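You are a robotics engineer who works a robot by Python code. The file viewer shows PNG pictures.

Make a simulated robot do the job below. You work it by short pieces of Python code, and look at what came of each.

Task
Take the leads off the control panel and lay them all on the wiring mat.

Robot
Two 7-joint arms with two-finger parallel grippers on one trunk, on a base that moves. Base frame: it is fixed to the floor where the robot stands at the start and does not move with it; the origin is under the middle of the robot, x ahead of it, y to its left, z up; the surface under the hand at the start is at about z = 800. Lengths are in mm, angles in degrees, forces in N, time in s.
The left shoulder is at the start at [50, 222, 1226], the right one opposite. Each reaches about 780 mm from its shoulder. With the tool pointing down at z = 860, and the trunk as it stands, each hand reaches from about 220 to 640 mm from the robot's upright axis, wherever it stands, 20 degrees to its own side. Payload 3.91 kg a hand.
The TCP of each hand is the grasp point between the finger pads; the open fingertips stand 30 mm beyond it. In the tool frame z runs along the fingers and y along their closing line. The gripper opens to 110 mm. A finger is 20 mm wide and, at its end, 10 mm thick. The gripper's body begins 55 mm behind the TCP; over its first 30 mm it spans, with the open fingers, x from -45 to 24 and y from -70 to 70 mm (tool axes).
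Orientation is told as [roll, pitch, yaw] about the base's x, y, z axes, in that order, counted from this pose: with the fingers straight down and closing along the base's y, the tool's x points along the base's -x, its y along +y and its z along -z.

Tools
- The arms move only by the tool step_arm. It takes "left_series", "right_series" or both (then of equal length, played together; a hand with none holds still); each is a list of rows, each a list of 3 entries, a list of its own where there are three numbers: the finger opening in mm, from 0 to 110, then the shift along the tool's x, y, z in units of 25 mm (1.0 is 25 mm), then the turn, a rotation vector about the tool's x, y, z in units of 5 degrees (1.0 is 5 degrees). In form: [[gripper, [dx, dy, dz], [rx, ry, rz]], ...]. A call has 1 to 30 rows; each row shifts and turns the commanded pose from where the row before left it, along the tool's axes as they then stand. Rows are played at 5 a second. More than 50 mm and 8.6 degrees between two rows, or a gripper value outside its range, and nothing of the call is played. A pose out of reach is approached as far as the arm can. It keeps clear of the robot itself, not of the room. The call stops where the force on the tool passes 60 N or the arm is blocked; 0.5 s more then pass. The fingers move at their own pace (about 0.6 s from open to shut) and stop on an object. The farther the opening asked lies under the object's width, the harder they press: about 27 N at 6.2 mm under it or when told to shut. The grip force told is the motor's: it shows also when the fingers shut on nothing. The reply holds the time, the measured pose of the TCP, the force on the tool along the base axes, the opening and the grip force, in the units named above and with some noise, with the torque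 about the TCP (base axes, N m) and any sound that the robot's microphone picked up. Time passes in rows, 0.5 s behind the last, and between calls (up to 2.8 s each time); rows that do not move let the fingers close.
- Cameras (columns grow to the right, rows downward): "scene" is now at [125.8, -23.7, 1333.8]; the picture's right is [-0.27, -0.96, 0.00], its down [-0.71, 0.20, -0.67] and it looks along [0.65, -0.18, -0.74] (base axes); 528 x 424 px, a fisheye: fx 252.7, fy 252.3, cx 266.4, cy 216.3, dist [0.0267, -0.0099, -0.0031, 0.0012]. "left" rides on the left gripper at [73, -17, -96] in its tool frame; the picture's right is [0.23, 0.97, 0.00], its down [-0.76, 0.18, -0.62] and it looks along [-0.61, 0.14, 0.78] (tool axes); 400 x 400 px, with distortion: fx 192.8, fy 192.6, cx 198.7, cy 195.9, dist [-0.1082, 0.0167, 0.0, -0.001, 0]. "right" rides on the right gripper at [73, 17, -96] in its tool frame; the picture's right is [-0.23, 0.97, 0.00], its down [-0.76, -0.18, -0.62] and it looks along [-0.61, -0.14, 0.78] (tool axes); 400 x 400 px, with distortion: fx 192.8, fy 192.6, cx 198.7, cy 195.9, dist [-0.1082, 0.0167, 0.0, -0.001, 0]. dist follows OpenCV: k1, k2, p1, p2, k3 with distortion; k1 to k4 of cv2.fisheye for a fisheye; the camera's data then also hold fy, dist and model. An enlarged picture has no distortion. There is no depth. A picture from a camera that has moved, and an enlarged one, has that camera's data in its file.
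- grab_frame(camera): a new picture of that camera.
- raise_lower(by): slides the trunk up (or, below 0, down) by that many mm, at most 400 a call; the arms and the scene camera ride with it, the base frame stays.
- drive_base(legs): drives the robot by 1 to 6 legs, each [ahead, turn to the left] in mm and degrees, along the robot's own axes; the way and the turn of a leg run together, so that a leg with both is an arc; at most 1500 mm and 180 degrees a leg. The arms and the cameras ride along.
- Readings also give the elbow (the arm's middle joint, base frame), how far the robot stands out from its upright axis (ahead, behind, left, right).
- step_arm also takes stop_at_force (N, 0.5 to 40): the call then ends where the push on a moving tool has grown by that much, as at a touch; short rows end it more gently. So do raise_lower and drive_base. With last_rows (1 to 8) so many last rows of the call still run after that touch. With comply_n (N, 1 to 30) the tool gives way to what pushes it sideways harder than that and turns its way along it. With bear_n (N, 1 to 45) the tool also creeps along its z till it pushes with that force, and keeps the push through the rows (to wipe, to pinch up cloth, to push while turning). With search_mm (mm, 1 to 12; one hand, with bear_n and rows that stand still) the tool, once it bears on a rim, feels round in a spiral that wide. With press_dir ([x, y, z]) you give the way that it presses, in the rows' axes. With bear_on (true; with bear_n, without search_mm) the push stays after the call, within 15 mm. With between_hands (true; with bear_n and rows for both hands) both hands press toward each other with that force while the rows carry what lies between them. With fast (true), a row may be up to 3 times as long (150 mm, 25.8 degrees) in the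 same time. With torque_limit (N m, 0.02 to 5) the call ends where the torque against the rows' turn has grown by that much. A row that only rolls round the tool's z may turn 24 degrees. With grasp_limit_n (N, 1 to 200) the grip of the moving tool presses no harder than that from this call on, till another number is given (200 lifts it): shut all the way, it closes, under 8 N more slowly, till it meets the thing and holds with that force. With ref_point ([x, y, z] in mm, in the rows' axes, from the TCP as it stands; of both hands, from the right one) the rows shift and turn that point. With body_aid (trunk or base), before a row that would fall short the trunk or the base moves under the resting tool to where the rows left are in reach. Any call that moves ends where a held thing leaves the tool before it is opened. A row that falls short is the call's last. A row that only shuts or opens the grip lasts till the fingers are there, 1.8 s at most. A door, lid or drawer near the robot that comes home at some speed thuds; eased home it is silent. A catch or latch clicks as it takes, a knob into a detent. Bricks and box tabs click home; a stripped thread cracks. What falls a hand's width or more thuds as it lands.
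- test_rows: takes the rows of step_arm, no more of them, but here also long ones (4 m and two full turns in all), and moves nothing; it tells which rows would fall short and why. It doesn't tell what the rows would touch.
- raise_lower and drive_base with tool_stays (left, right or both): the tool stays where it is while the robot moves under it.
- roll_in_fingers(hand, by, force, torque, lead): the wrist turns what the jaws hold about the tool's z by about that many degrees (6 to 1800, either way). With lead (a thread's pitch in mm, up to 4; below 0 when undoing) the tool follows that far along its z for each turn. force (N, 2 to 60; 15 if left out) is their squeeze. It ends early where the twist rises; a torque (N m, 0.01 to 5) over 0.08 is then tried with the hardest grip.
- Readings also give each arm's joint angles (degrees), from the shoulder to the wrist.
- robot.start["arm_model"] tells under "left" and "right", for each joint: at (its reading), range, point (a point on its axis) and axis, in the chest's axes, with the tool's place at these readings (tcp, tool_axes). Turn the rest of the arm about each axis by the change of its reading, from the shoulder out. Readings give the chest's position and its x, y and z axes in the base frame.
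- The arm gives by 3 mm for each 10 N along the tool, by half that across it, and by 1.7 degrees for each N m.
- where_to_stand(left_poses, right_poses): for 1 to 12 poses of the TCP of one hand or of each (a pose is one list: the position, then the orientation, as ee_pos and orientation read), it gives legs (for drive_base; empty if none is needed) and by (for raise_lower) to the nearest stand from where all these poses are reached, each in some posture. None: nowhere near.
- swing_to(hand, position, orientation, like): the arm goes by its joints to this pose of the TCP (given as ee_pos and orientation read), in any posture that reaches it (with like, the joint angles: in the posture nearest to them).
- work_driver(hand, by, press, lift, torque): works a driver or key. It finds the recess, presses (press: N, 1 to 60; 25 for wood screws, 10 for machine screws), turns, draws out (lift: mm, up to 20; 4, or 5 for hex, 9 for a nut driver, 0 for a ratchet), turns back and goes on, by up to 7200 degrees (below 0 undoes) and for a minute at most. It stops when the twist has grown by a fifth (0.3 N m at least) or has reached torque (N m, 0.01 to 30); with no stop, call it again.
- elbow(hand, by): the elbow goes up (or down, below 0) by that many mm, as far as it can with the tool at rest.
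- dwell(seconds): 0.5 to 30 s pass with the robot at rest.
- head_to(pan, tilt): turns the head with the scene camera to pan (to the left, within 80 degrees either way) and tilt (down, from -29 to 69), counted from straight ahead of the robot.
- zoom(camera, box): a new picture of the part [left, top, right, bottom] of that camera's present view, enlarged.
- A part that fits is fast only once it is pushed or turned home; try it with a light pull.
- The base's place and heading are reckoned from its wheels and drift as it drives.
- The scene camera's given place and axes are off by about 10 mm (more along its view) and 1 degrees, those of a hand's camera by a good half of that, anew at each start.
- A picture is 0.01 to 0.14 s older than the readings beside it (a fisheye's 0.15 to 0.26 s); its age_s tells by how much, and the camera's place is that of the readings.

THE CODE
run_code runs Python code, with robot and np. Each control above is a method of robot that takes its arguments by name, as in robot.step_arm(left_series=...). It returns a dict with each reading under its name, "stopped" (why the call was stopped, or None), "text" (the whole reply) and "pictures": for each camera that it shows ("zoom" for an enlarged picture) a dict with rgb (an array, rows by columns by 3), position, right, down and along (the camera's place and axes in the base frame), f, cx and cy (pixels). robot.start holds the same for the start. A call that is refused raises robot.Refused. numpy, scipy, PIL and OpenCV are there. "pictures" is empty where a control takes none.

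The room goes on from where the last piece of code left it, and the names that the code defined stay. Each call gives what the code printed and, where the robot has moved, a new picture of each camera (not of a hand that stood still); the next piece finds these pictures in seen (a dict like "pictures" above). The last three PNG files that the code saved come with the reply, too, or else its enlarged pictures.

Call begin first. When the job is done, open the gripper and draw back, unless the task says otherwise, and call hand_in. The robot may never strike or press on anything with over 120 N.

Request:
begin()

```text
The code runs in /workdir/runs/start0.
time: 0.0
left_ee_pos: [454.7, 421.0, 1096.7]
left_orientation: [0.0, 0.0, -0.1]
left_force: [-0.6, -0.6, 0.0]
left_moment: [0.03, 0.01, 0.0]
left_gripper_width: 109.9
left_gripper_force: 0.0
left_joint angles: [91.7, 68.2, -80.9, 86.5, 90.0, -100.7, 18.4]
left_elbow: [177.2, 489.4, 1234.8]
right_ee_pos: [464.2, -117.6, 1075.2]
right_orientation: [-0.2, 0.0, -0.2]
right_force: [0.5, 0.8, -0.7]
right_moment: [-0.03, 0.01, -0.04]
right_gripper_width: 110.0
right_gripper_force: 0.1
right_joint angles: [125.6, 21.0, -132.7, 94.1, 124.8, -64.2, 52.1]
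right_elbow: [287.8, -314.8, 1379.1]
trunk travel left (down, up): [-468.0, 14.0]
robot x, y, heading: [0.9, -2.0, 0.1]
stands out: [511.0, 293.0, 549.0, 386.0]
chest position: [-0.3, 0.7, 1227.0]
chest axes: [[1.0, 0.0, 0.0], [0.0, 1.0, 0.0], [0.0, 0.0, 1.0]]
head pan, tilt: [-15.4, 47.9]
at 0 s; pictures: scene, right, left
```

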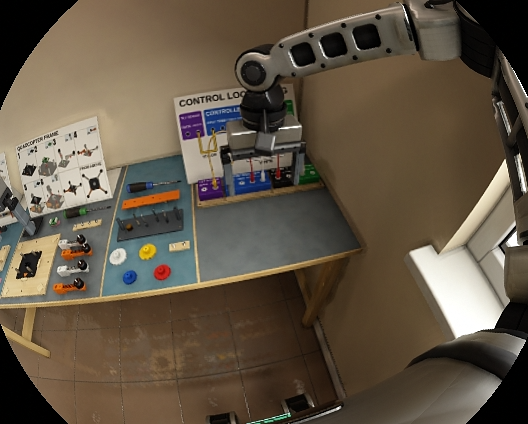

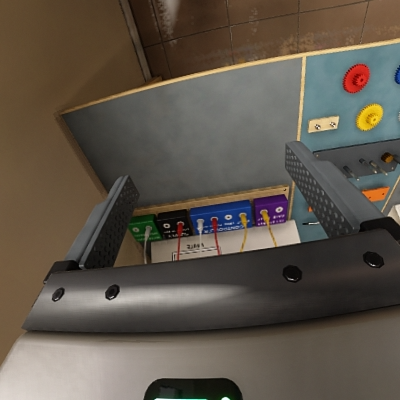

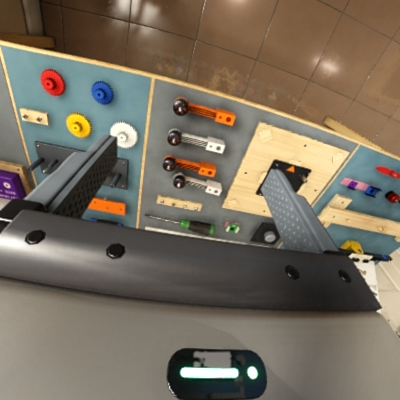

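```python
r=robot.zoom(camera="scene", box=[160,70,380,290])
print(r['text'])
print(robot.start.keys())
print(robot.start['arm_model'])
for k,v in robot.start['pictures'].items():
    print(k,{a:b for a,b in v.items() if a!='rgb'})
r2=robot.zoom(camera="right", box=[110,160,320,290])
print({a:b for a,b in r2['pictures']['zoom'].items() if a!='rgb'})
```

```text
1.99 times; it has an f, cx and cy of its own
dict_keys(['stopped', 'text', 'time', 'left_ee_pos', 'left_orientation', 'left_force', 'left_moment', 'left_gripper_width', 'left_gripper_force', 'left_joint angles', 'left_elbow', 'right_ee_pos', 'right_orientation', 'right_force', 'right_moment', 'right_gripper_width', 'right_gripper_force', 'right_joint angles', 'right_elbow', 'trunk travel left (down, up)', 'robot x, y, heading', 'stands out', 'chest position', 'chest axes', 'head pan, tilt', 'pictures', 'arm_model'])
{'left': {'at': [91.74, 68.16, -80.94, 86.45, 90.01, -100.7, 18.39], 'range': [[-66.0, 170.0], [-23.0, 147.0], [-147.0, 147.0], [2.0, 144.0], [-164.0, 164.0], [-115.0, 115.0], [-172.0, 172.0]], 'point': [[50.0, 157.8, 0.0], [50.0, 222.2, 0.0], [83.2, 305.1, 1.0], [178.9, 491.1, 7.1], [271.1, 481.6, 24.2], [453.8, 421.1, 60.5], [453.8, 421.1, 5.5]], 'axis': [[0.0, -1.0, 0.0], [-0.0303, 0.0, 0.9995], [-0.3718, -0.9282, -0.0113], [0.1761, -0.0586, -0.9826], [-0.9327, 0.3092, -0.1856], [-0.3147, -0.9492, 0.0003], [0.0001, 0.0003, 1.0]], 'slides': [False, False, False, False, False, False, False], 'tcp': [453.8, 421.0, -129.5], 'tool_axes': [[-1.0, -0.0008, 0.0001], [-0.0008, 1.0, -0.0003], [-0.0001, -0.0003, -1.0]]}, 'right': {'at': [125.6, 21.03, -132.68, 94.06, 124.78, -64.19, 52.12], 'range': [[-66.0, 170.0], [-23.0, 147.0], [-147.0, 147.0], [2.0, 144.0], [-164.0, 164.0], [-115.0, 115.0], [-172.0, 172.0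]], 'point': [[50.0, -157.8, 0.0], [50.0, -222.2, 0.0], [117.8, -254.3, 48.5], [288.1, -315.3, 153.7], [355.1, -256.1, 123.9], [463.5, -117.0, 38.7], [463.6, -117.0, -16.3]], 'axis': [[0.0, -1.0, 0.0], [0.5821, 0.0, -0.8131], [0.759, -0.3588, 0.5433], [-0.2301, 0.6328, 0.7393], [0.5537, 0.7099, -0.4353], [0.7886, -0.615, 0.0003], [0.0003, -0.0001, -1.0]], 'slides': [False, False, False, False, False, False, False], 'tcp': [463.6, -117.0, -151.3], 'tool_axes': [[-1.0, 0.0012, -0.0003], [0.0012, 1.0, -0.0001], [0.0003, -0.0001, -1.0]]}}
scene {'position': array([ 125.8,  -23.7, 1333.8]), 'right': array([-0.2663, -0.9639,  0.    ]), 'down': array([-0.7148,  0.1975, -0.6708]), 'along': array([ 0.6466, -0.1787, -0.7416]), 'f': 252.7, 'cx': 266.4, 'cy': 216.3, 'fy': 252.3, 'dist': array([ 0.0267, -0.0099, -0.0031,  0.0012]), 'model': 'fisheye', 'age_s': 0.17}
right {'position': array([ 391.3, -100.5, 1169.2]), 'right': array([ 2.280e-01,  9.737e-01, -5.000e-04]), 'down': array([ 0.7615, -0.178 ,  0.6232]), 'along': array([ 0.6067, -0.1425, -0.782 ]), 'f': 192.8, 'cx': 198.7, 'cy': 195.9, 'fy': 192.6, 'dist': array([-0.1082,  0.0167,  0.    , -0.001 ,  0.    ]), 'model': 'radial', 'age_s': 0.118}
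left {'position': array([ 381.1,  405. , 1193. ]), 'right': array([-2.282e-01,  9.736e-01, -6.000e-04]), 'down': array([0.761 , 0.1787, 0.6236]), 'along': array([ 0.6073,  0.1419, -0.7817]), 'f': 192.8, 'cx': 198.7, 'cy': 195.9, 'fy': 192.6, 'dist': array([-0.1082,  0.0167,  0.    , -0.001 ,  0.    ]), 'model': 'radial', 'age_s': 0.115}
{'position': array([ 391.3, -100.5, 1169.2]), 'right': array([ 2.280e-01,  9.737e-01, -5.000e-04]), 'down': array([ 0.7615, -0.178 ,  0.6232]), 'along': array([ 0.6067, -0.1425, -0.782 ]), 'f': 344.2, 'cx': 166.3, 'cy': 143.0, 'age_s': 0.118}
at 0 s; pictures: 002_zoom.png, 003_zoom.png
```

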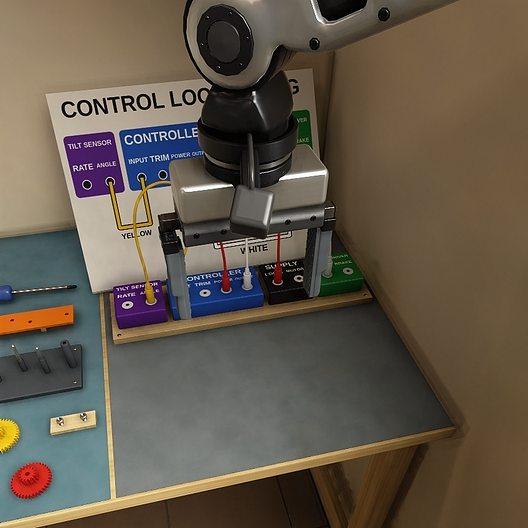

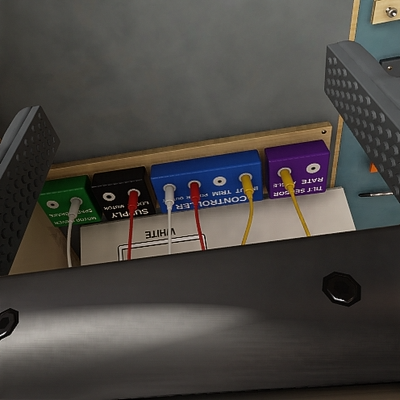

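```python
import numpy as np, cv2
from scipy.spatial.transform import Rotation as Rot
from PIL import Image
R0=np.diag([-1.,1,-1])
def ori2R(o): return Rot.from_euler('xyz',o,degrees=True).as_matrix()@R0
def R2ori(R): return Rot.from_matrix(R@R0.T).as_euler('xyz',degrees=True)
S={'last':robot.start}
def upd(r):
    if 'right_ee_pos' in r: S['last']=r
    return r
def pose(h):
    r=S['last']; return np.array(r[h+'_ee_pos'],float), ori2R(r[h+'_orientation'])
def show(r,hs=('left','right')):
    print('t',r.get('time'),'stopped',r.get('stopped'))
    for h in hs:
        print(h,r[h+'_ee_pos'],r[h+'_orientation'],'F',r[h+'_force'],'M',r.get(h+'_moment'),'w',r[h+'_gripper_width'],'gf',r[h+'_gripper_force'])
    for k in r:
        if 'sound' in k or 'heard' in k: print(k,r[k])
def rows_between(p0,Ra,p1,Rb,g,step=40,astep=7,n=None):
    d=np.array(p1)-p0
    rv=Rot.from_matrix(Ra.T@Rb).as_rotvec()
    if n is None:
        n=int(max(1,np.ceil(np.linalg.norm(d)/step),np.ceil(np.degrees(np.linalg.norm(rv))/astep)))
    rows=[];R=Ra.copy()
    for i in range(n):
        rows.append([float(g),(R.T@d/n/25).tolist(),(np.degrees(rv)/n/5).tolist()])
        R=R@Rot.from_rotvec(rv/n).as_matrix()
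    return rows
def move(h,p,o=None,g=None,step=40,astep=7,hold=0,quiet=False,**kw):
    p0,Ra=pose(h)
    Rb=Ra if o is None else (ori2R(o) if np.ndim(o)==1 else o)
    if g is None: g=G[h]
    G[h]=g
    rows=rows_between(p0,Ra,p,Rb,g,step,astep)+[[float(g),[0,0,0],[0,0,0]]]*hold
    for i in range(0,len(rows),30):
        r=upd(robot.step_arm(**{h+'_series':rows[i:i+30]},**kw))
        if r['stopped']: break
    if not quiet: show(r,(h,))
    return r
G={'left':110,'right':110}
def ray(cam,u,v):
    f=cam['f'];fy=cam.get('fy',f)
    K=np.array([[f,0,cam['cx']],[0,fy,cam['cy']],[0,0,1.]])
    pt=np.array([[[u,v]]],float)
    m=cam.get('model')
    if m=='fisheye': x,y=cv2.fisheye.undistortPoints(pt,K,np.array(cam['dist'],float))[0,0]
    elif m=='radial': x,y=cv2.undistortPointsIter(pt,K,np.array(cam['dist'],float),None,None,(3,50,1e-6))[0,0]
    else: x,y=(u-cam['cx'])/f,(v-cam['cy'])/fy
    d=cam['right']*x+cam['down']*y+cam['along']
    return np.array(cam['position'],float),d/np.linalg.norm(d)
def onz(cam,u,v,z):
    o,d=ray(cam,u,v); return o+d*(z-o[2])/d[2]
def proj(cam,P):
    P=np.atleast_2d(np.array(P,float))-cam['position']
    Q=np.stack([P@cam['right'],P@cam['down'],P@cam['along']],1)
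    f=cam['f'];fy=cam.get('fy',f)
    K=np.array([[f,0,cam['cx']],[0,fy,cam['cy']],[0,0,1.]])
    m=cam.get('model')
    if m=='fisheye': return cv2.fisheye.projectPoints(Q[None],np.zeros(3),np.zeros(3),K,np.array(cam['dist'],float))[0].reshape(-1,2)
    D=np.array(cam['dist'],float) if m=='radial' else np.zeros(5)
    return cv2.projectPoints(Q,np.zeros(3),np.zeros(3),K,D)[0].reshape(-1,2)
def tri(obs):
    A=np.zeros((3,3));b=np.zeros(3);L=[]
    for cam,u,v in obs:
        o,d=ray(cam,u,v);M=np.eye(3)-np.outer(d,d);A+=M;b+=M@o;L.append((o,M))
    P=np.linalg.solve(A,b)
    return P,[round(float(np.linalg.norm(M@(P-o))),1) for o,M in L]
def zoom(cam,box):
    return robot.zoom(camera=cam,box=[int(b) for b in box])['pictures']['zoom']
def save(cam,name,s=2):
    im=Image.fromarray(np.asarray(cam['rgb']).astype(np.uint8)); im.resize((im.width*s,im.height*s),Image.LANCZOS).save(name)
np.set_printoptions(precision=1,suppress=True)
Z0=r['pictures']['zoom'];Z1=r2['pictures']['zoom']
print(tri([(Z0,128,305),(Z1,312,167)]), tri([(Z0,205,293),(Z1,219,181)]),tri([(Z0,348,271),(Z1,52,204)]))
print(tri([(Z0,119,335),(Z1,324,131)]))
for uv in [(115,497),(455,428),(113,343),(378,305)]: print(onz(Z0,*uv,800))
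```

```text
(array([714.8,   8.7, 843.9]), [7.0, 7.0]) (array([ 754.7, -110.8,  804.8]), [6.3, 6.3]) (array([ 746.1, -363.8,  804.7]), [6.1, 6.1])
(array([683.1,  30.4, 817.2]), [6.8, 6.8])
[428.8  57.6 800. ]
[ 409.8 -367.8  800. ]
[678.   38.8 800. ]
[ 651.  -372.9  800. ]
at 0 s; pictures: none, as the robot has not moved
```

```python
r=upd(robot.head_to(pan=-60,tilt=50)); print(r['text'])
c=robot.grab_frame(camera='scene')['pictures']['scene']; save(c,'a.png'); cA=c
r=upd(robot.head_to(pan=-10,tilt=69))
c=robot.grab_frame(camera='scene')['pictures']['scene']; save(c,'b.png'); cB=c
r=upd(robot.head_to(pan=-15,tilt=42))
```

```text
time: 1.5
left_ee_pos: [454.7, 421.0, 1096.8]
left_orientation: [0.0, 0.0, -0.1]
left_force: [0.2, 0.7, -0.1]
left_moment: [-0.01, 0.02, 0.0]
left_gripper_width: 109.9
left_gripper_force: 0.1
left_joint angles: [91.7, 68.2, -80.9, 86.5, 90.0, -100.7, 18.4]
left_elbow: [177.2, 489.4, 1234.8]
right_ee_pos: [464.2, -117.6, 1075.2]
right_orientation: [-0.2, 0.0, -0.2]
right_force: [0.6, 0.9, -0.6]
right_moment: [0.0, 0.01, 0.01]
right_gripper_width: 110.0
right_gripper_force: 0.1
right_joint angles: [125.6, 21.0, -132.7, 94.1, 124.8, -64.2, 52.1]
right_elbow: [287.8, -314.8, 1379.1]
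trunk travel left (down, up): [-468.0, 14.0]
robot x, y, heading: [0.9, -2.0, 0.1]
stands out: [511.0, 293.0, 549.0, 386.0]
chest position: [-0.3, 0.7, 1227.0]
chest axes: [[1.0, 0.0, 0.0], [0.0, 1.0, 0.0], [0.0, 0.0, 1.0]]
head pan, tilt: [-60.1, 50.1]
at 4 s; pictures: scene, a.png, b.png
```

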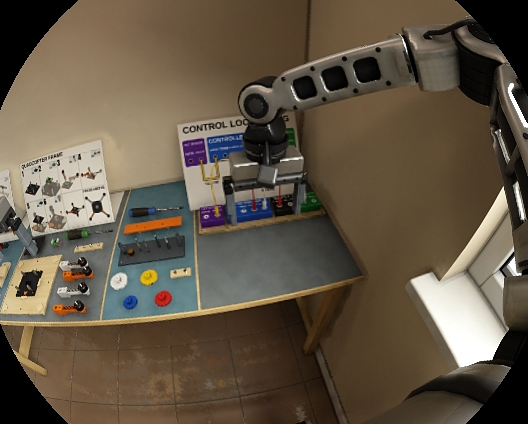

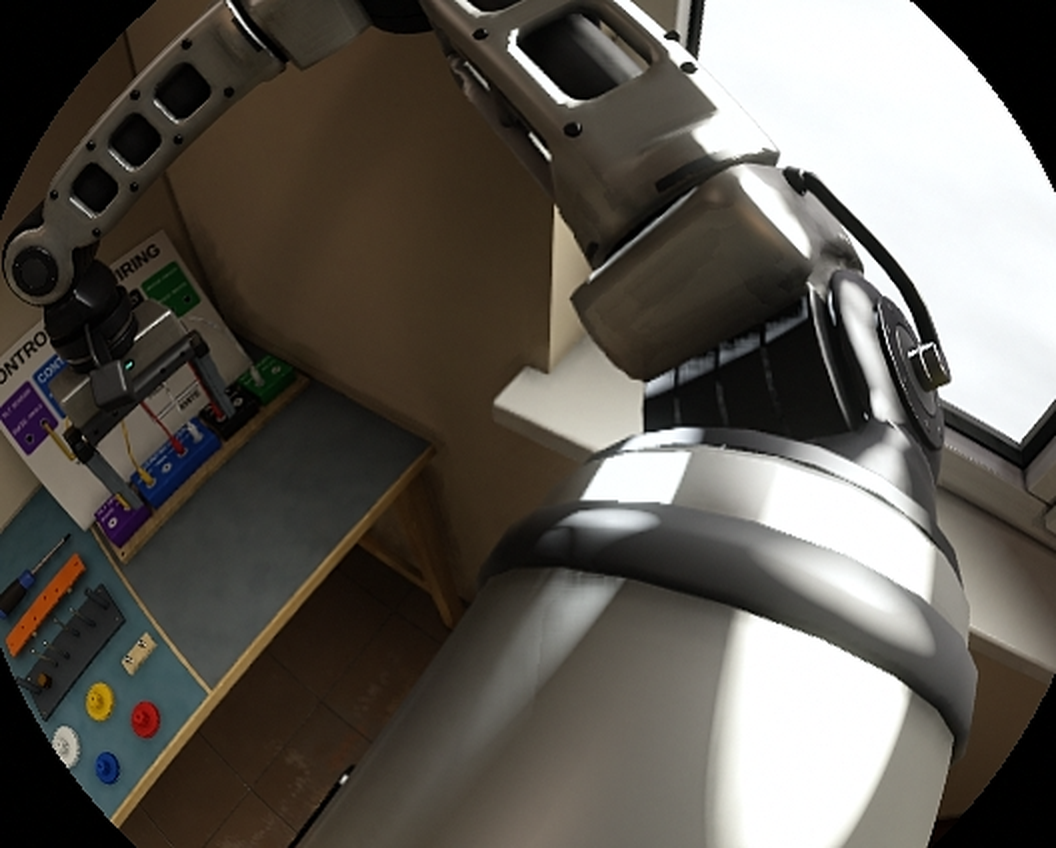

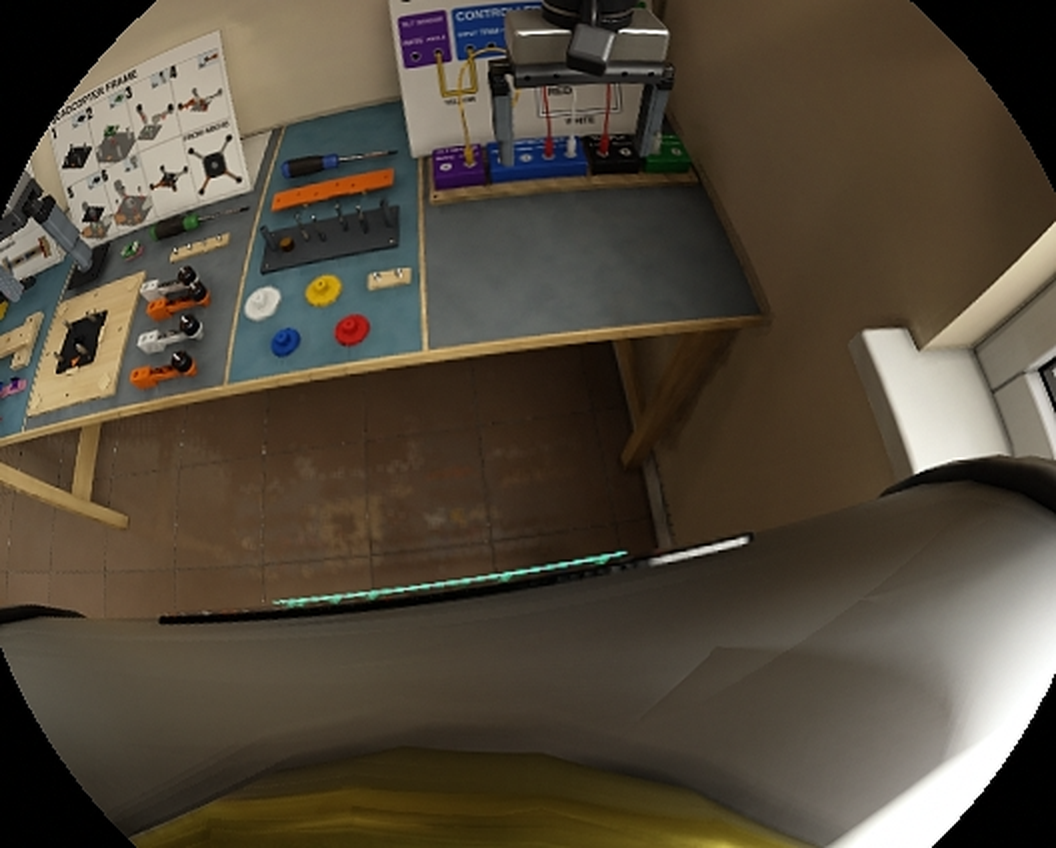

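```python
for n,uv,z in [('skirt',(648/2,470/2),0),('skirt',(660/2,540/2),0),('skirt top',(675/2,540/2),80),('leg',(630/2,467/2),0),('tablecorner',(768/2,320/2),800),('tableedge',(428/2,352/2),800),('tableedge',(228/2,388/2),800),('tableback',(285/2,128/2),800),('tableback',(402/2,100/2),800)]:
    print(n,onz(cB,*uv,z))
for z in (850,900,950,1000):
    print(z,onz(cB,850/2,343/2,z),onz(cB,918/2,348/2,z), onz(cA,495/2,402/2,z),onz(cA,550/2,372/2,z))
z=zoom('scene',[170,110,340,250])
print(robot.test_rows(right_series=rows_between(*pose('right'),[400,100,1130],pose('right')[1],110)))
```

```text
skirt [ 438.2 -390.8    0. ]
skirt [ 242.8 -377.     0. ]
skirt top [ 226.  -392.6   80. ]
leg [ 455.9 -343.1    0. ]
tablecorner [ 396.3 -372.1  800. ]
tableedge [416.   58.6 800. ]
tableedge [421.5 325.2 800. ]
tableback [984.7 308.9 800. ]
tableback [986.1  78.5 800. ]
850 [ 324.  -442.1  850. ] [ 305.4 -560.3  850. ] [ 353.  -444.1  850. ] [ 318.  -530.4  850. ]
900 [ 299.5 -394.8  900. ] [ 282.9 -500.   900. ] [ 324.9 -405.7  900. ] [ 293.6 -483.   900. ]
950 [ 275.  -347.5  950. ] [ 260.5 -439.8  950. ] [ 296.8 -367.3  950. ] [ 269.1 -435.6  950. ]
1000 [ 250.5 -300.2 1000. ] [ 238.  -379.5 1000. ] [ 268.7 -328.9 1000. ] [ 244.7 -388.2 1000. ]
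{'stopped': None, 'text': 'every row is in reach', 'every row is in reach': '', 'pictures': {}}
at 4 s; pictures: scene, 010_zoom.png
```

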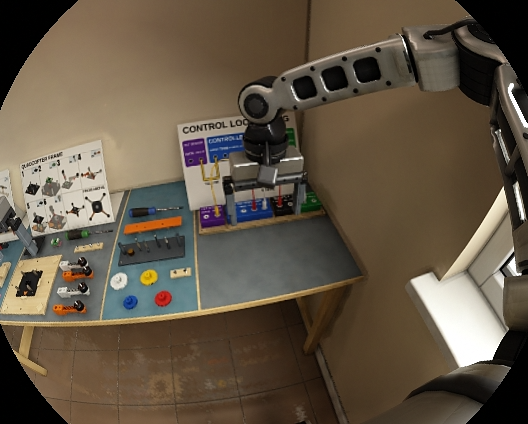

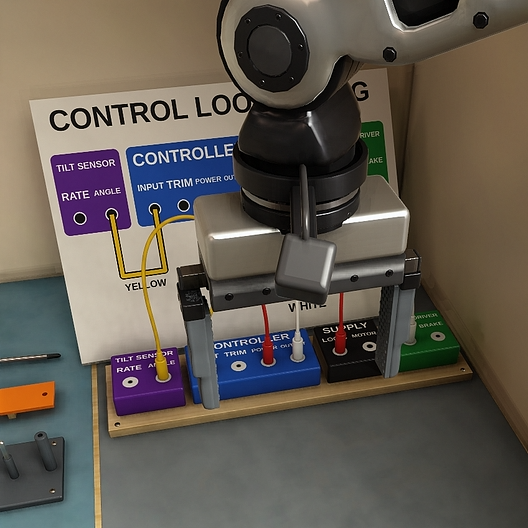

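```python
p,R=pose('left')
for yaw in (-150,150):
    print(yaw,robot.test_rows(left_series=rows_between(p,R,p,ori2R([0,0,yaw]),110))['text'])
```

```text
-150 every row is in reach
150 every row is in reach
at 4 s; pictures: scene
```

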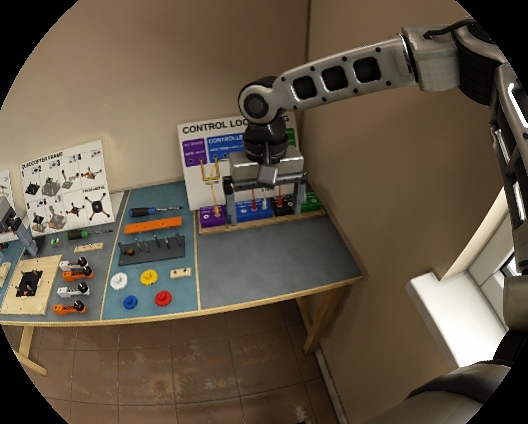

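```python
p,R=pose('left')
r=move('left',p,[0,0,-75])
cL1=r['pictures']['left']; save(cL1,'a.png')
r=move('left',p,[0,0,-150])
cL2=r['pictures']['left']; save(cL2,'b.png')
print(r['left_joint angles'],r['left_elbow'],r['stands out'])
```

```text
t 7.0 stopped None
left [454.4, 420.9, 1097.2] [-0.3, -0.1, -74.9] F [0.5, -0.5, -0.4] M [0.01, 0.02, 0.0] w 109.9 gf 0.2
Traceback (most recent call last):
  File "code6", line 4, in <module>
    cL1=r['pictures']['left']; save(cL1,'a.png')
        ~~~~~~~~~~~~~^^^^^^^^
KeyError: 'left'
at 7 s; pictures: scene, left
```

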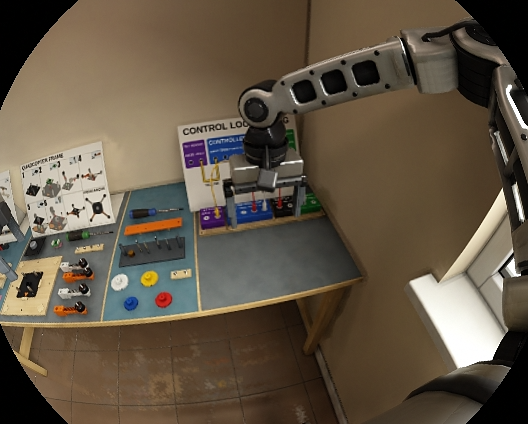

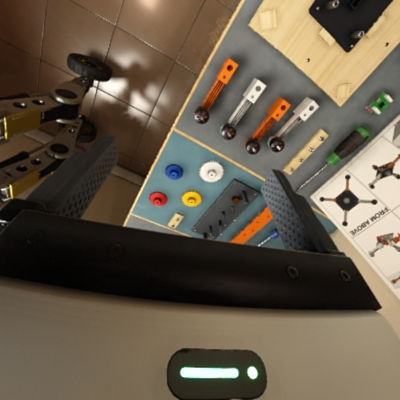

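```python
def grab(c): return robot.grab_frame(camera=c)['pictures'][c]
cL1=grab('left')
p,R=pose('left')
r=move('left',p,[0,0,-135])
cL2=grab('left'); save(cL2,'b.png')
print(r['left_joint angles'],r['left_elbow'],r['stands out'])
```

```text
t 9.1 stopped None
left [454.7, 421.0, 1096.7] [0.2, 0.5, -135.1] F [-0.3, 0.2, -0.1] M [0.02, -0.04, 0.02] w 109.9 gf 0.1
[87.3, 68.2, -75.9, 87.0, 88.1, -101.3, -116.6] [179.9, 490.8, 1232.3] [514.0, 293.0, 551.0, 386.0]
at 9 s; pictures: scene, left, b.png
```

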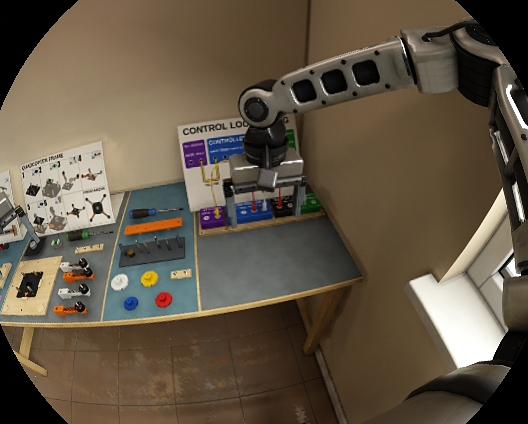

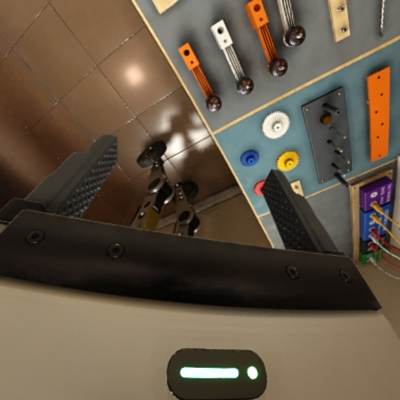

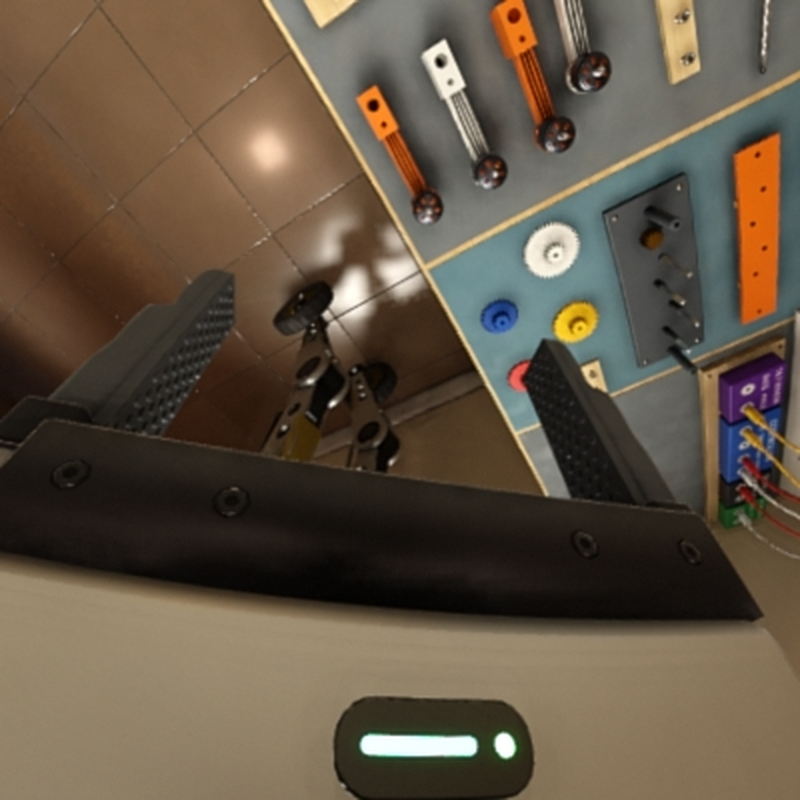

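```python
p,R=pose('left')
r=move('left',[400,380,1100],[0,0,-30])
r=upd(robot.head_to(pan=80,tilt=45))
c=grab('scene'); save(c,'a.png')
r=upd(robot.head_to(pan=-15,tilt=42))
```

```text
t 12.8 stopped None
left [399.2, 381.5, 1099.5] [-0.2, 0.6, -29.7] F [0.0, 0.7, -0.7] M [0.0, -0.01, 0.0] w 109.9 gf 0.0
at 17 s; pictures: scene, left, a.png
```

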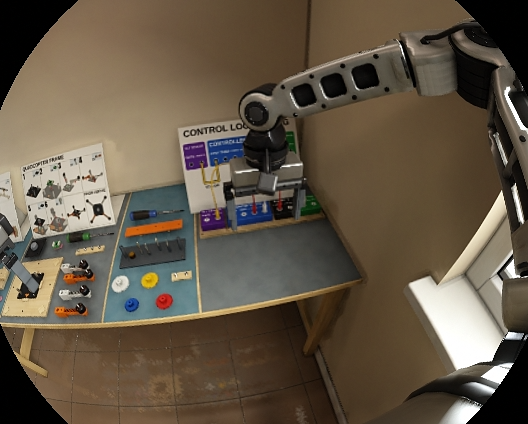

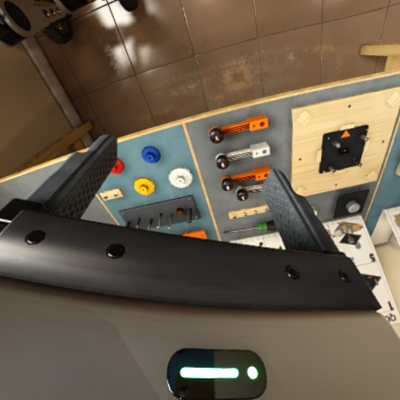

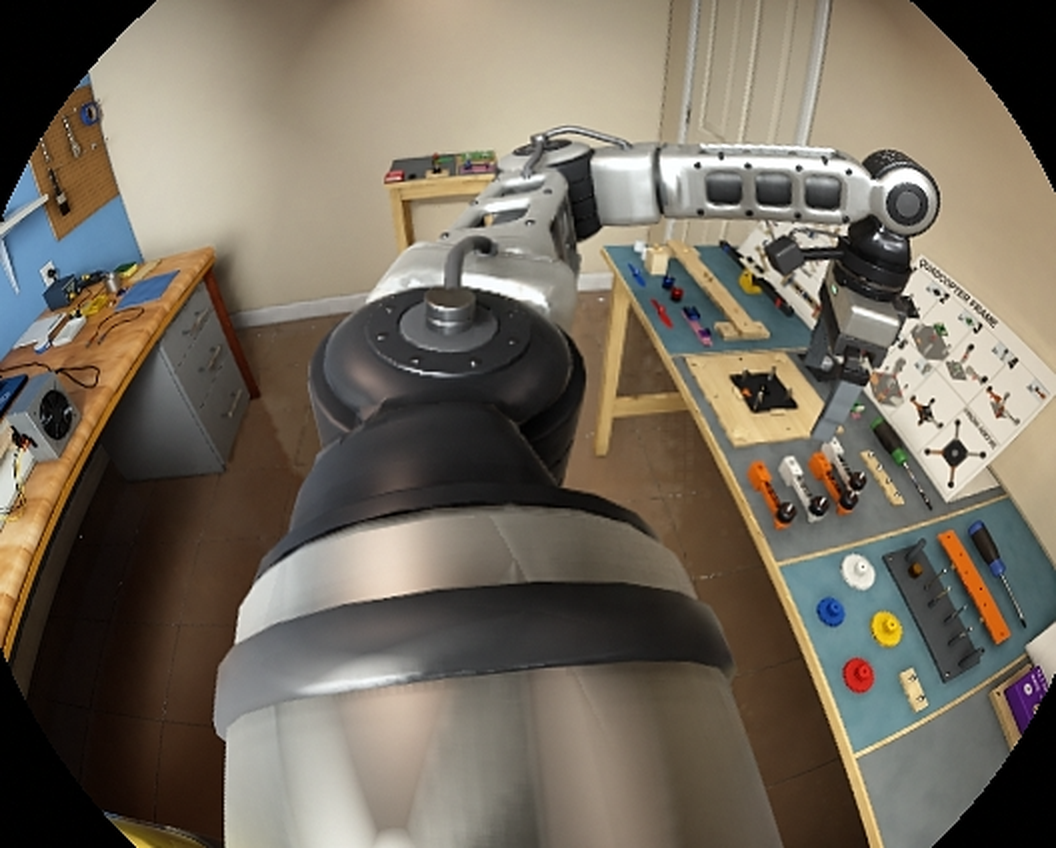

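```python
for uv in [(215,255),(100,440),(5,650)]:
    print(onz(c,uv[0]/2,uv[1]/2,800),onz(c,uv[0]/2,uv[1]/2,900))
print(onz(c,222/2,472/2,0),onz(c,255/2,398/2,0))
print(S['last']['stands out'])
```

```text
[-701.4 1587.7  800. ] [-563.  1314.1  900. ]
[-693.9  756.7  800. ] [-556.9  635.   900. ]
[-737.9  301.2  800. ] [-592.8  262.7  900. ]
[-952.5 1410.9    0. ] [-903.7 1849.2    0. ]
[512.0, 293.0, 567.0, 385.0]
at 17 s; pictures: none, as the robot has not moved
```

```python
r=upd(robot.drive_base(legs=[[0,28],[60,0],[0,37],[205,0]],stop_at_force=15))
print(r['text'])
```

```text
time: 32.6
left_ee_pos: [-48.3, 736.0, 1100.0]
left_orientation: [0.0, 0.5, 36.0]
left_force: [0.4, 0.4, 0.4]
left_moment: [-0.01, -0.03, -0.02]
left_gripper_width: 109.9
left_gripper_force: 0.1
left_joint angles: [83.2, 74.5, -71.5, 104.9, 91.4, -102.5, 0.4]
left_elbow: [-265.2, 557.2, 1229.3]
right_ee_pos: [431.3, 591.4, 1075.3]
right_orientation: [0.0, 0.0, 65.9]
right_force: [0.6, -0.6, -0.1]
right_moment: [0.01, -0.01, 0.01]
right_gripper_width: 110.0
right_gripper_force: 0.1
right_joint angles: [124.7, 20.8, -133.1, 94.2, 124.0, -63.1, 52.5]
right_elbow: [544.7, 348.2, 1385.6]
trunk travel left (down, up): [-477.0, 5.0]
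robot x, y, heading: [133.0, 212.5, 65.8]
stands out: [511.0, 293.0, 568.0, 386.0]
chest position: [134.6, 215.5, 1235.3]
chest axes: [[0.4079, 0.913, 0.0003], [-0.913, 0.4079, 0.0], [-0.0001, -0.0003, 1.0]]
head pan, tilt: [-15.0, 41.9]
at 33 s; pictures: scene, right, left
```

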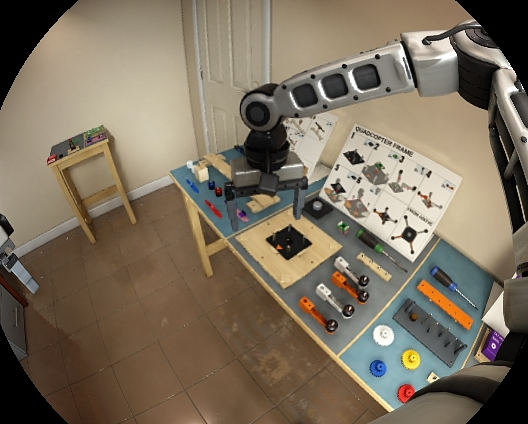

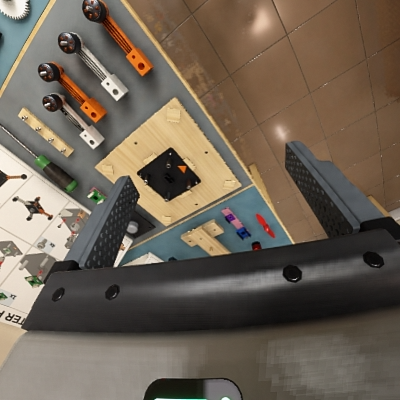

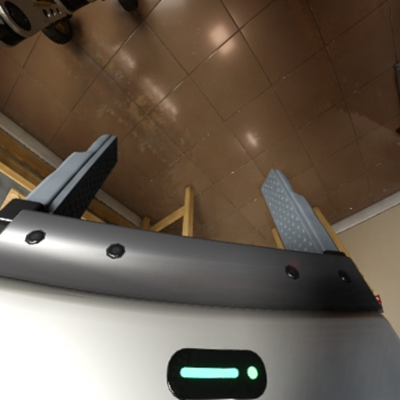

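```python
r=upd(robot.drive_base(legs=[[0,-68]]))
r=upd(robot.head_to(pan=-38,tilt=42))
print(r['text'])
```

```text
time: 37.3
left_ee_pos: [552.1, 577.6, 1100.9]
left_orientation: [0.0, 0.5, -32.4]
left_force: [-0.1, -0.1, -0.7]
left_moment: [0.01, -0.01, -0.01]
left_gripper_width: 109.9
left_gripper_force: 0.0
left_joint angles: [83.1, 74.5, -71.4, 104.9, 91.4, -102.5, 0.3]
left_elbow: [305.6, 712.8, 1228.6]
right_ee_pos: [593.8, 76.7, 1075.6]
right_orientation: [-0.1, -0.1, -2.6]
right_force: [-0.1, -0.3, 0.2]
right_moment: [-0.03, -0.02, -0.02]
right_gripper_width: 110.0
right_gripper_force: 0.0
right_joint angles: [124.6, 20.9, -133.1, 94.2, 124.0, -63.1, 52.5]
right_elbow: [412.1, -110.5, 1385.0]
trunk travel left (down, up): [-477.0, 5.0]
robot x, y, heading: [138.9, 213.8, -2.7]
stands out: [512.0, 293.0, 567.0, 386.0]
chest position: [134.7, 215.6, 1235.2]
chest axes: [[0.999, -0.0442, 0.0], [0.0442, 0.999, 0.0], [0.0, 0.0, 1.0]]
head pan, tilt: [-38.0, 41.9]
at 37 s; pictures: scene, right, left
```

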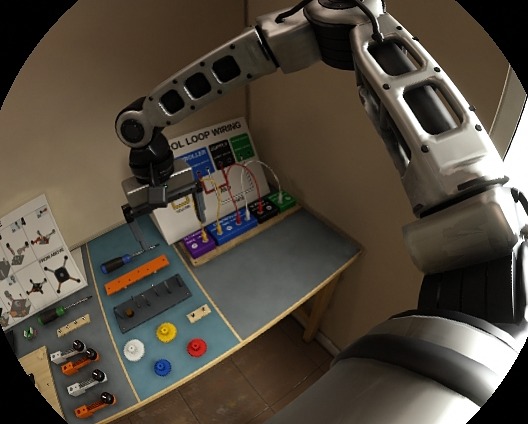

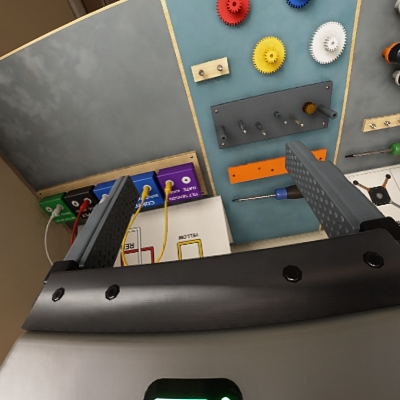

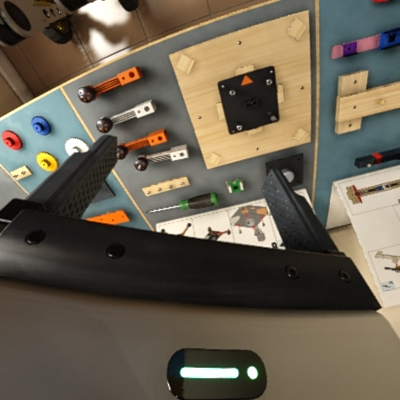

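```python
ZS1=zoom('scene',[175,145,305,275])
ZR1=zoom('right',[25,140,215,300])
save(ZS1,'a.png'); save(ZR1,'b.png')
```

```text
at 37 s; pictures: a.png, b.png
```

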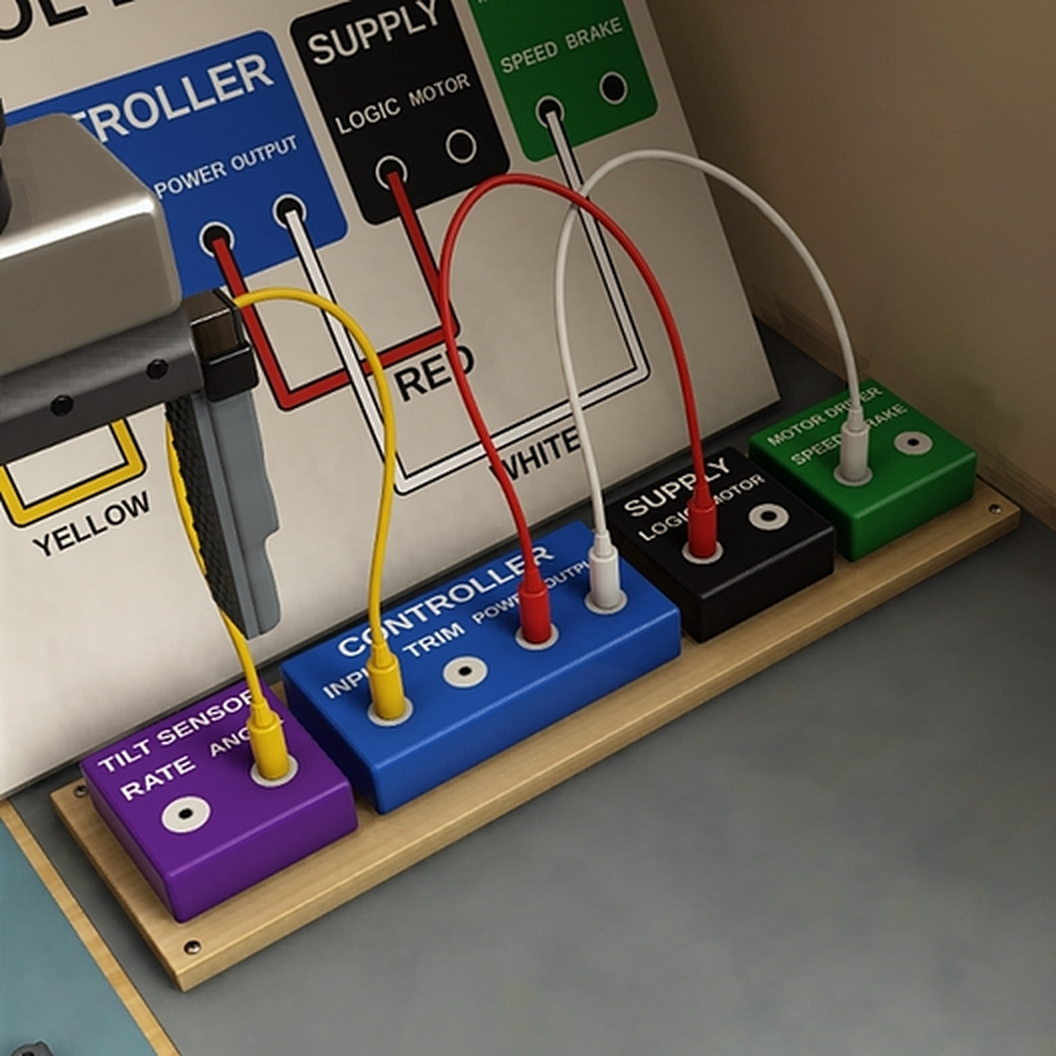

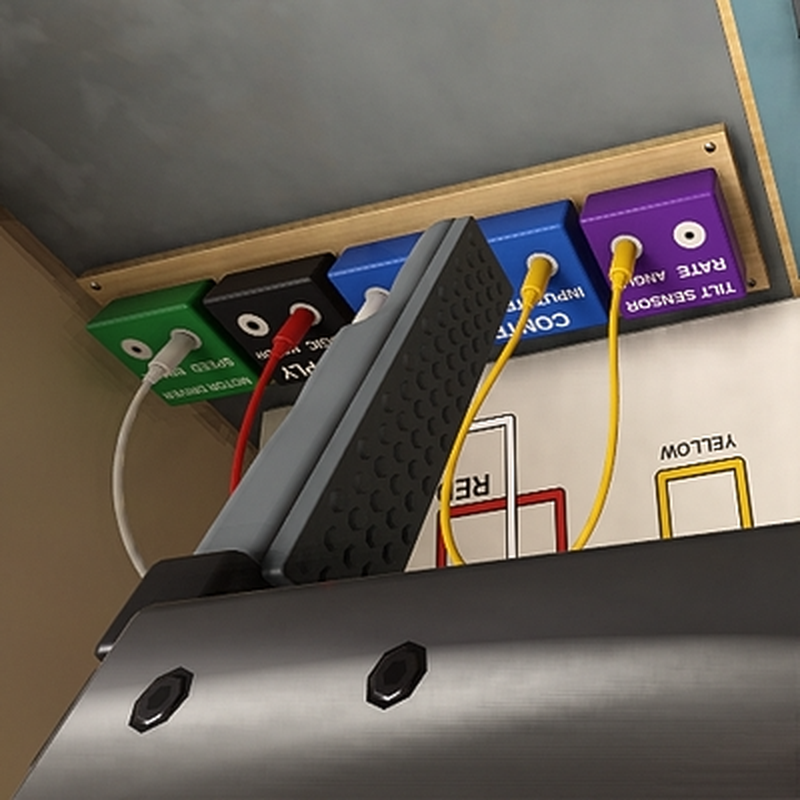

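```python
def arm(h='right'):
    r=S['last']; print(' joints',r[h+'_joint angles'],'elbow',r[h+'_elbow'],'chest',r['chest position'],'out',r['stands out'])
p,R=pose('right')
print(robot.test_rows(right_series=rows_between(p,R,[580,10,960],ori2R([0,-35,0]),110))['text'])
r=move('right',[580,10,960],[0,-35,0],g=110,step=25,astep=5,hold=2); arm()
V=[grab('right')]; save(V[0],'a.png',3)
```

```text
every row is in reach
t 39.3 stopped None
right [582.9, 11.8, 958.7] [0.1, -35.0, 0.1] F [0.5, 0.0, 0.8] M [0.04, -0.02, 0.01] w 110.0 gf 0.0
 joints [101.9, 45.7, -129.3, 122.1, 38.8, -56.3, 96.2] elbow [386.8, -220.0, 1265.2] chest [135.7, 214.9, 1230.6] out [482.0, 293.0, 568.0, 495.0]
at 39 s; pictures: scene, right, a.png
```

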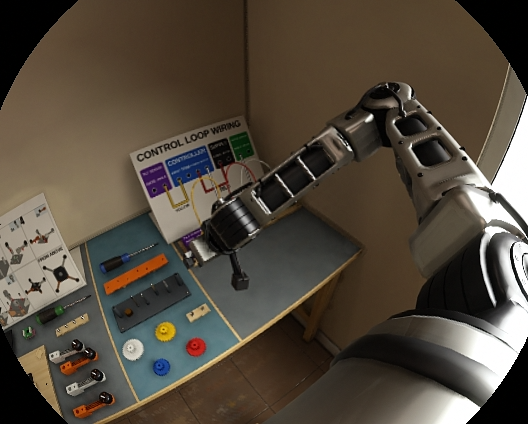

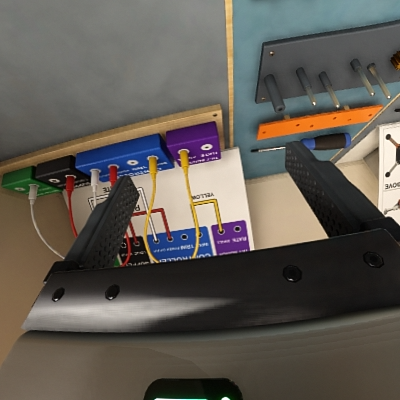

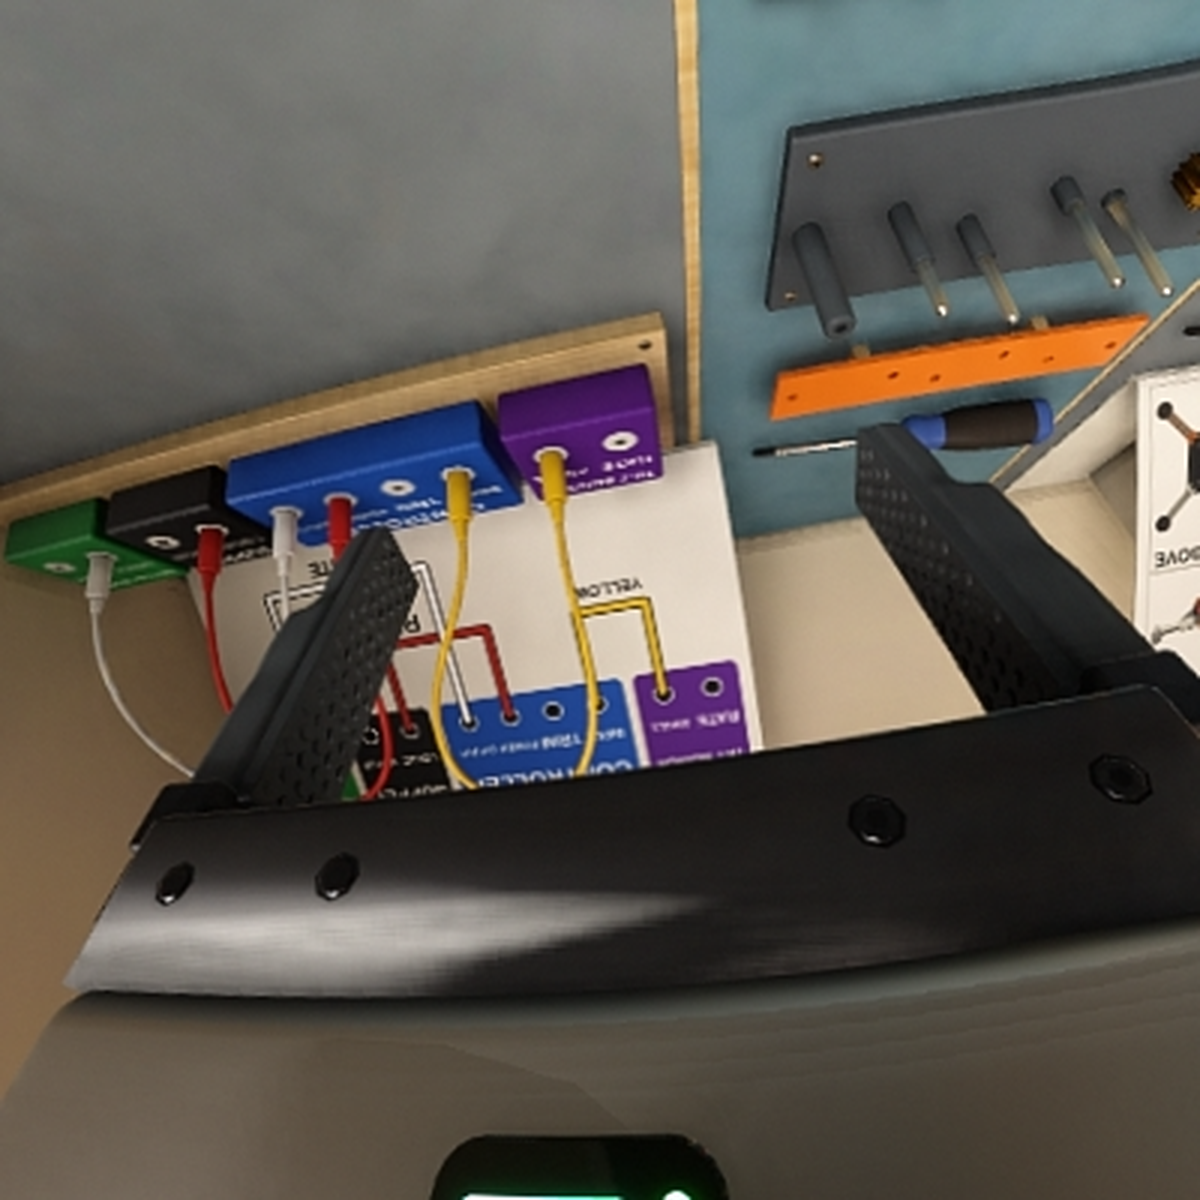

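```python
def zoomP(cam,P,half=60):
    c=grab(cam); u,v=proj(c,P)[0]
    H,W=c['rgb'].shape[:2]
    u=min(max(u,half),W-half); v=min(max(v,half),H-half)
    z=zoom(cam,[u-half,v-half,u+half,v+half])
    if cam!='scene': z['tcp']=pose(cam)
    return z
A=[zoomP('right',[725,-60,845],80)]
r=upd(robot.elbow(hand='right',by=70)); show(r,('right',)); arm()
r=move('right',[610,-90,990],[0,-20,0],step=25,astep=5,hold=2); arm()
A.append(zoomP('right',[725,-90,845],100))
r=move('right',[620,-170,940],[0,-35,0],step=25,astep=5,hold=2); arm()
A.append(zoomP('right',[725,-170,845],120))
for i,a in enumerate(A): save(a,f'a{i}.png',3)
```

```text
t 40.4 stopped None
right [581.0, 11.3, 959.4] [0.1, -35.1, 0.1] F [0.2, -0.5, 0.4] M [-0.01, -0.01, -0.01] w 110.0 gf 0.0
 joints [115.1, 34.8, -146.3, 122.3, 37.5, -47.0, 111.2] elbow [403.3, -181.0, 1320.4] chest [137.3, 214.1, 1228.3] out [482.0, 293.0, 567.0, 454.0]
t 41.9 stopped None
right [608.9, -90.5, 989.5] [0.1, -19.9, -0.2] F [-0.3, 1.2, 0.1] M [-0.01, -0.03, 0.02] w 110.0 gf 0.0
 joints [119.7, 51.0, -141.7, 106.6, 83.1, -45.4, 53.1] elbow [347.3, -242.6, 1310.8] chest [137.4, 214.5, 1228.3] out [509.0, 293.0, 567.0, 520.0]
t 43.2 stopped None
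right [621.5, -169.5, 939.2] [0.1, -35.1, -0.1] F [0.6, 0.7, 0.5] M [-0.01, 0.02, 0.0] w 110.0 gf 0.0
 joints [101.5, 68.1, -130.1, 103.4, 54.3, -34.1, 55.4] elbow [289.7, -283.6, 1240.2] chest [135.5, 216.3, 1225.4] out [530.0, 293.0, 567.0, 561.0]
at 43 s; pictures: scene, right, a0.png, a1.png, a2.png
```

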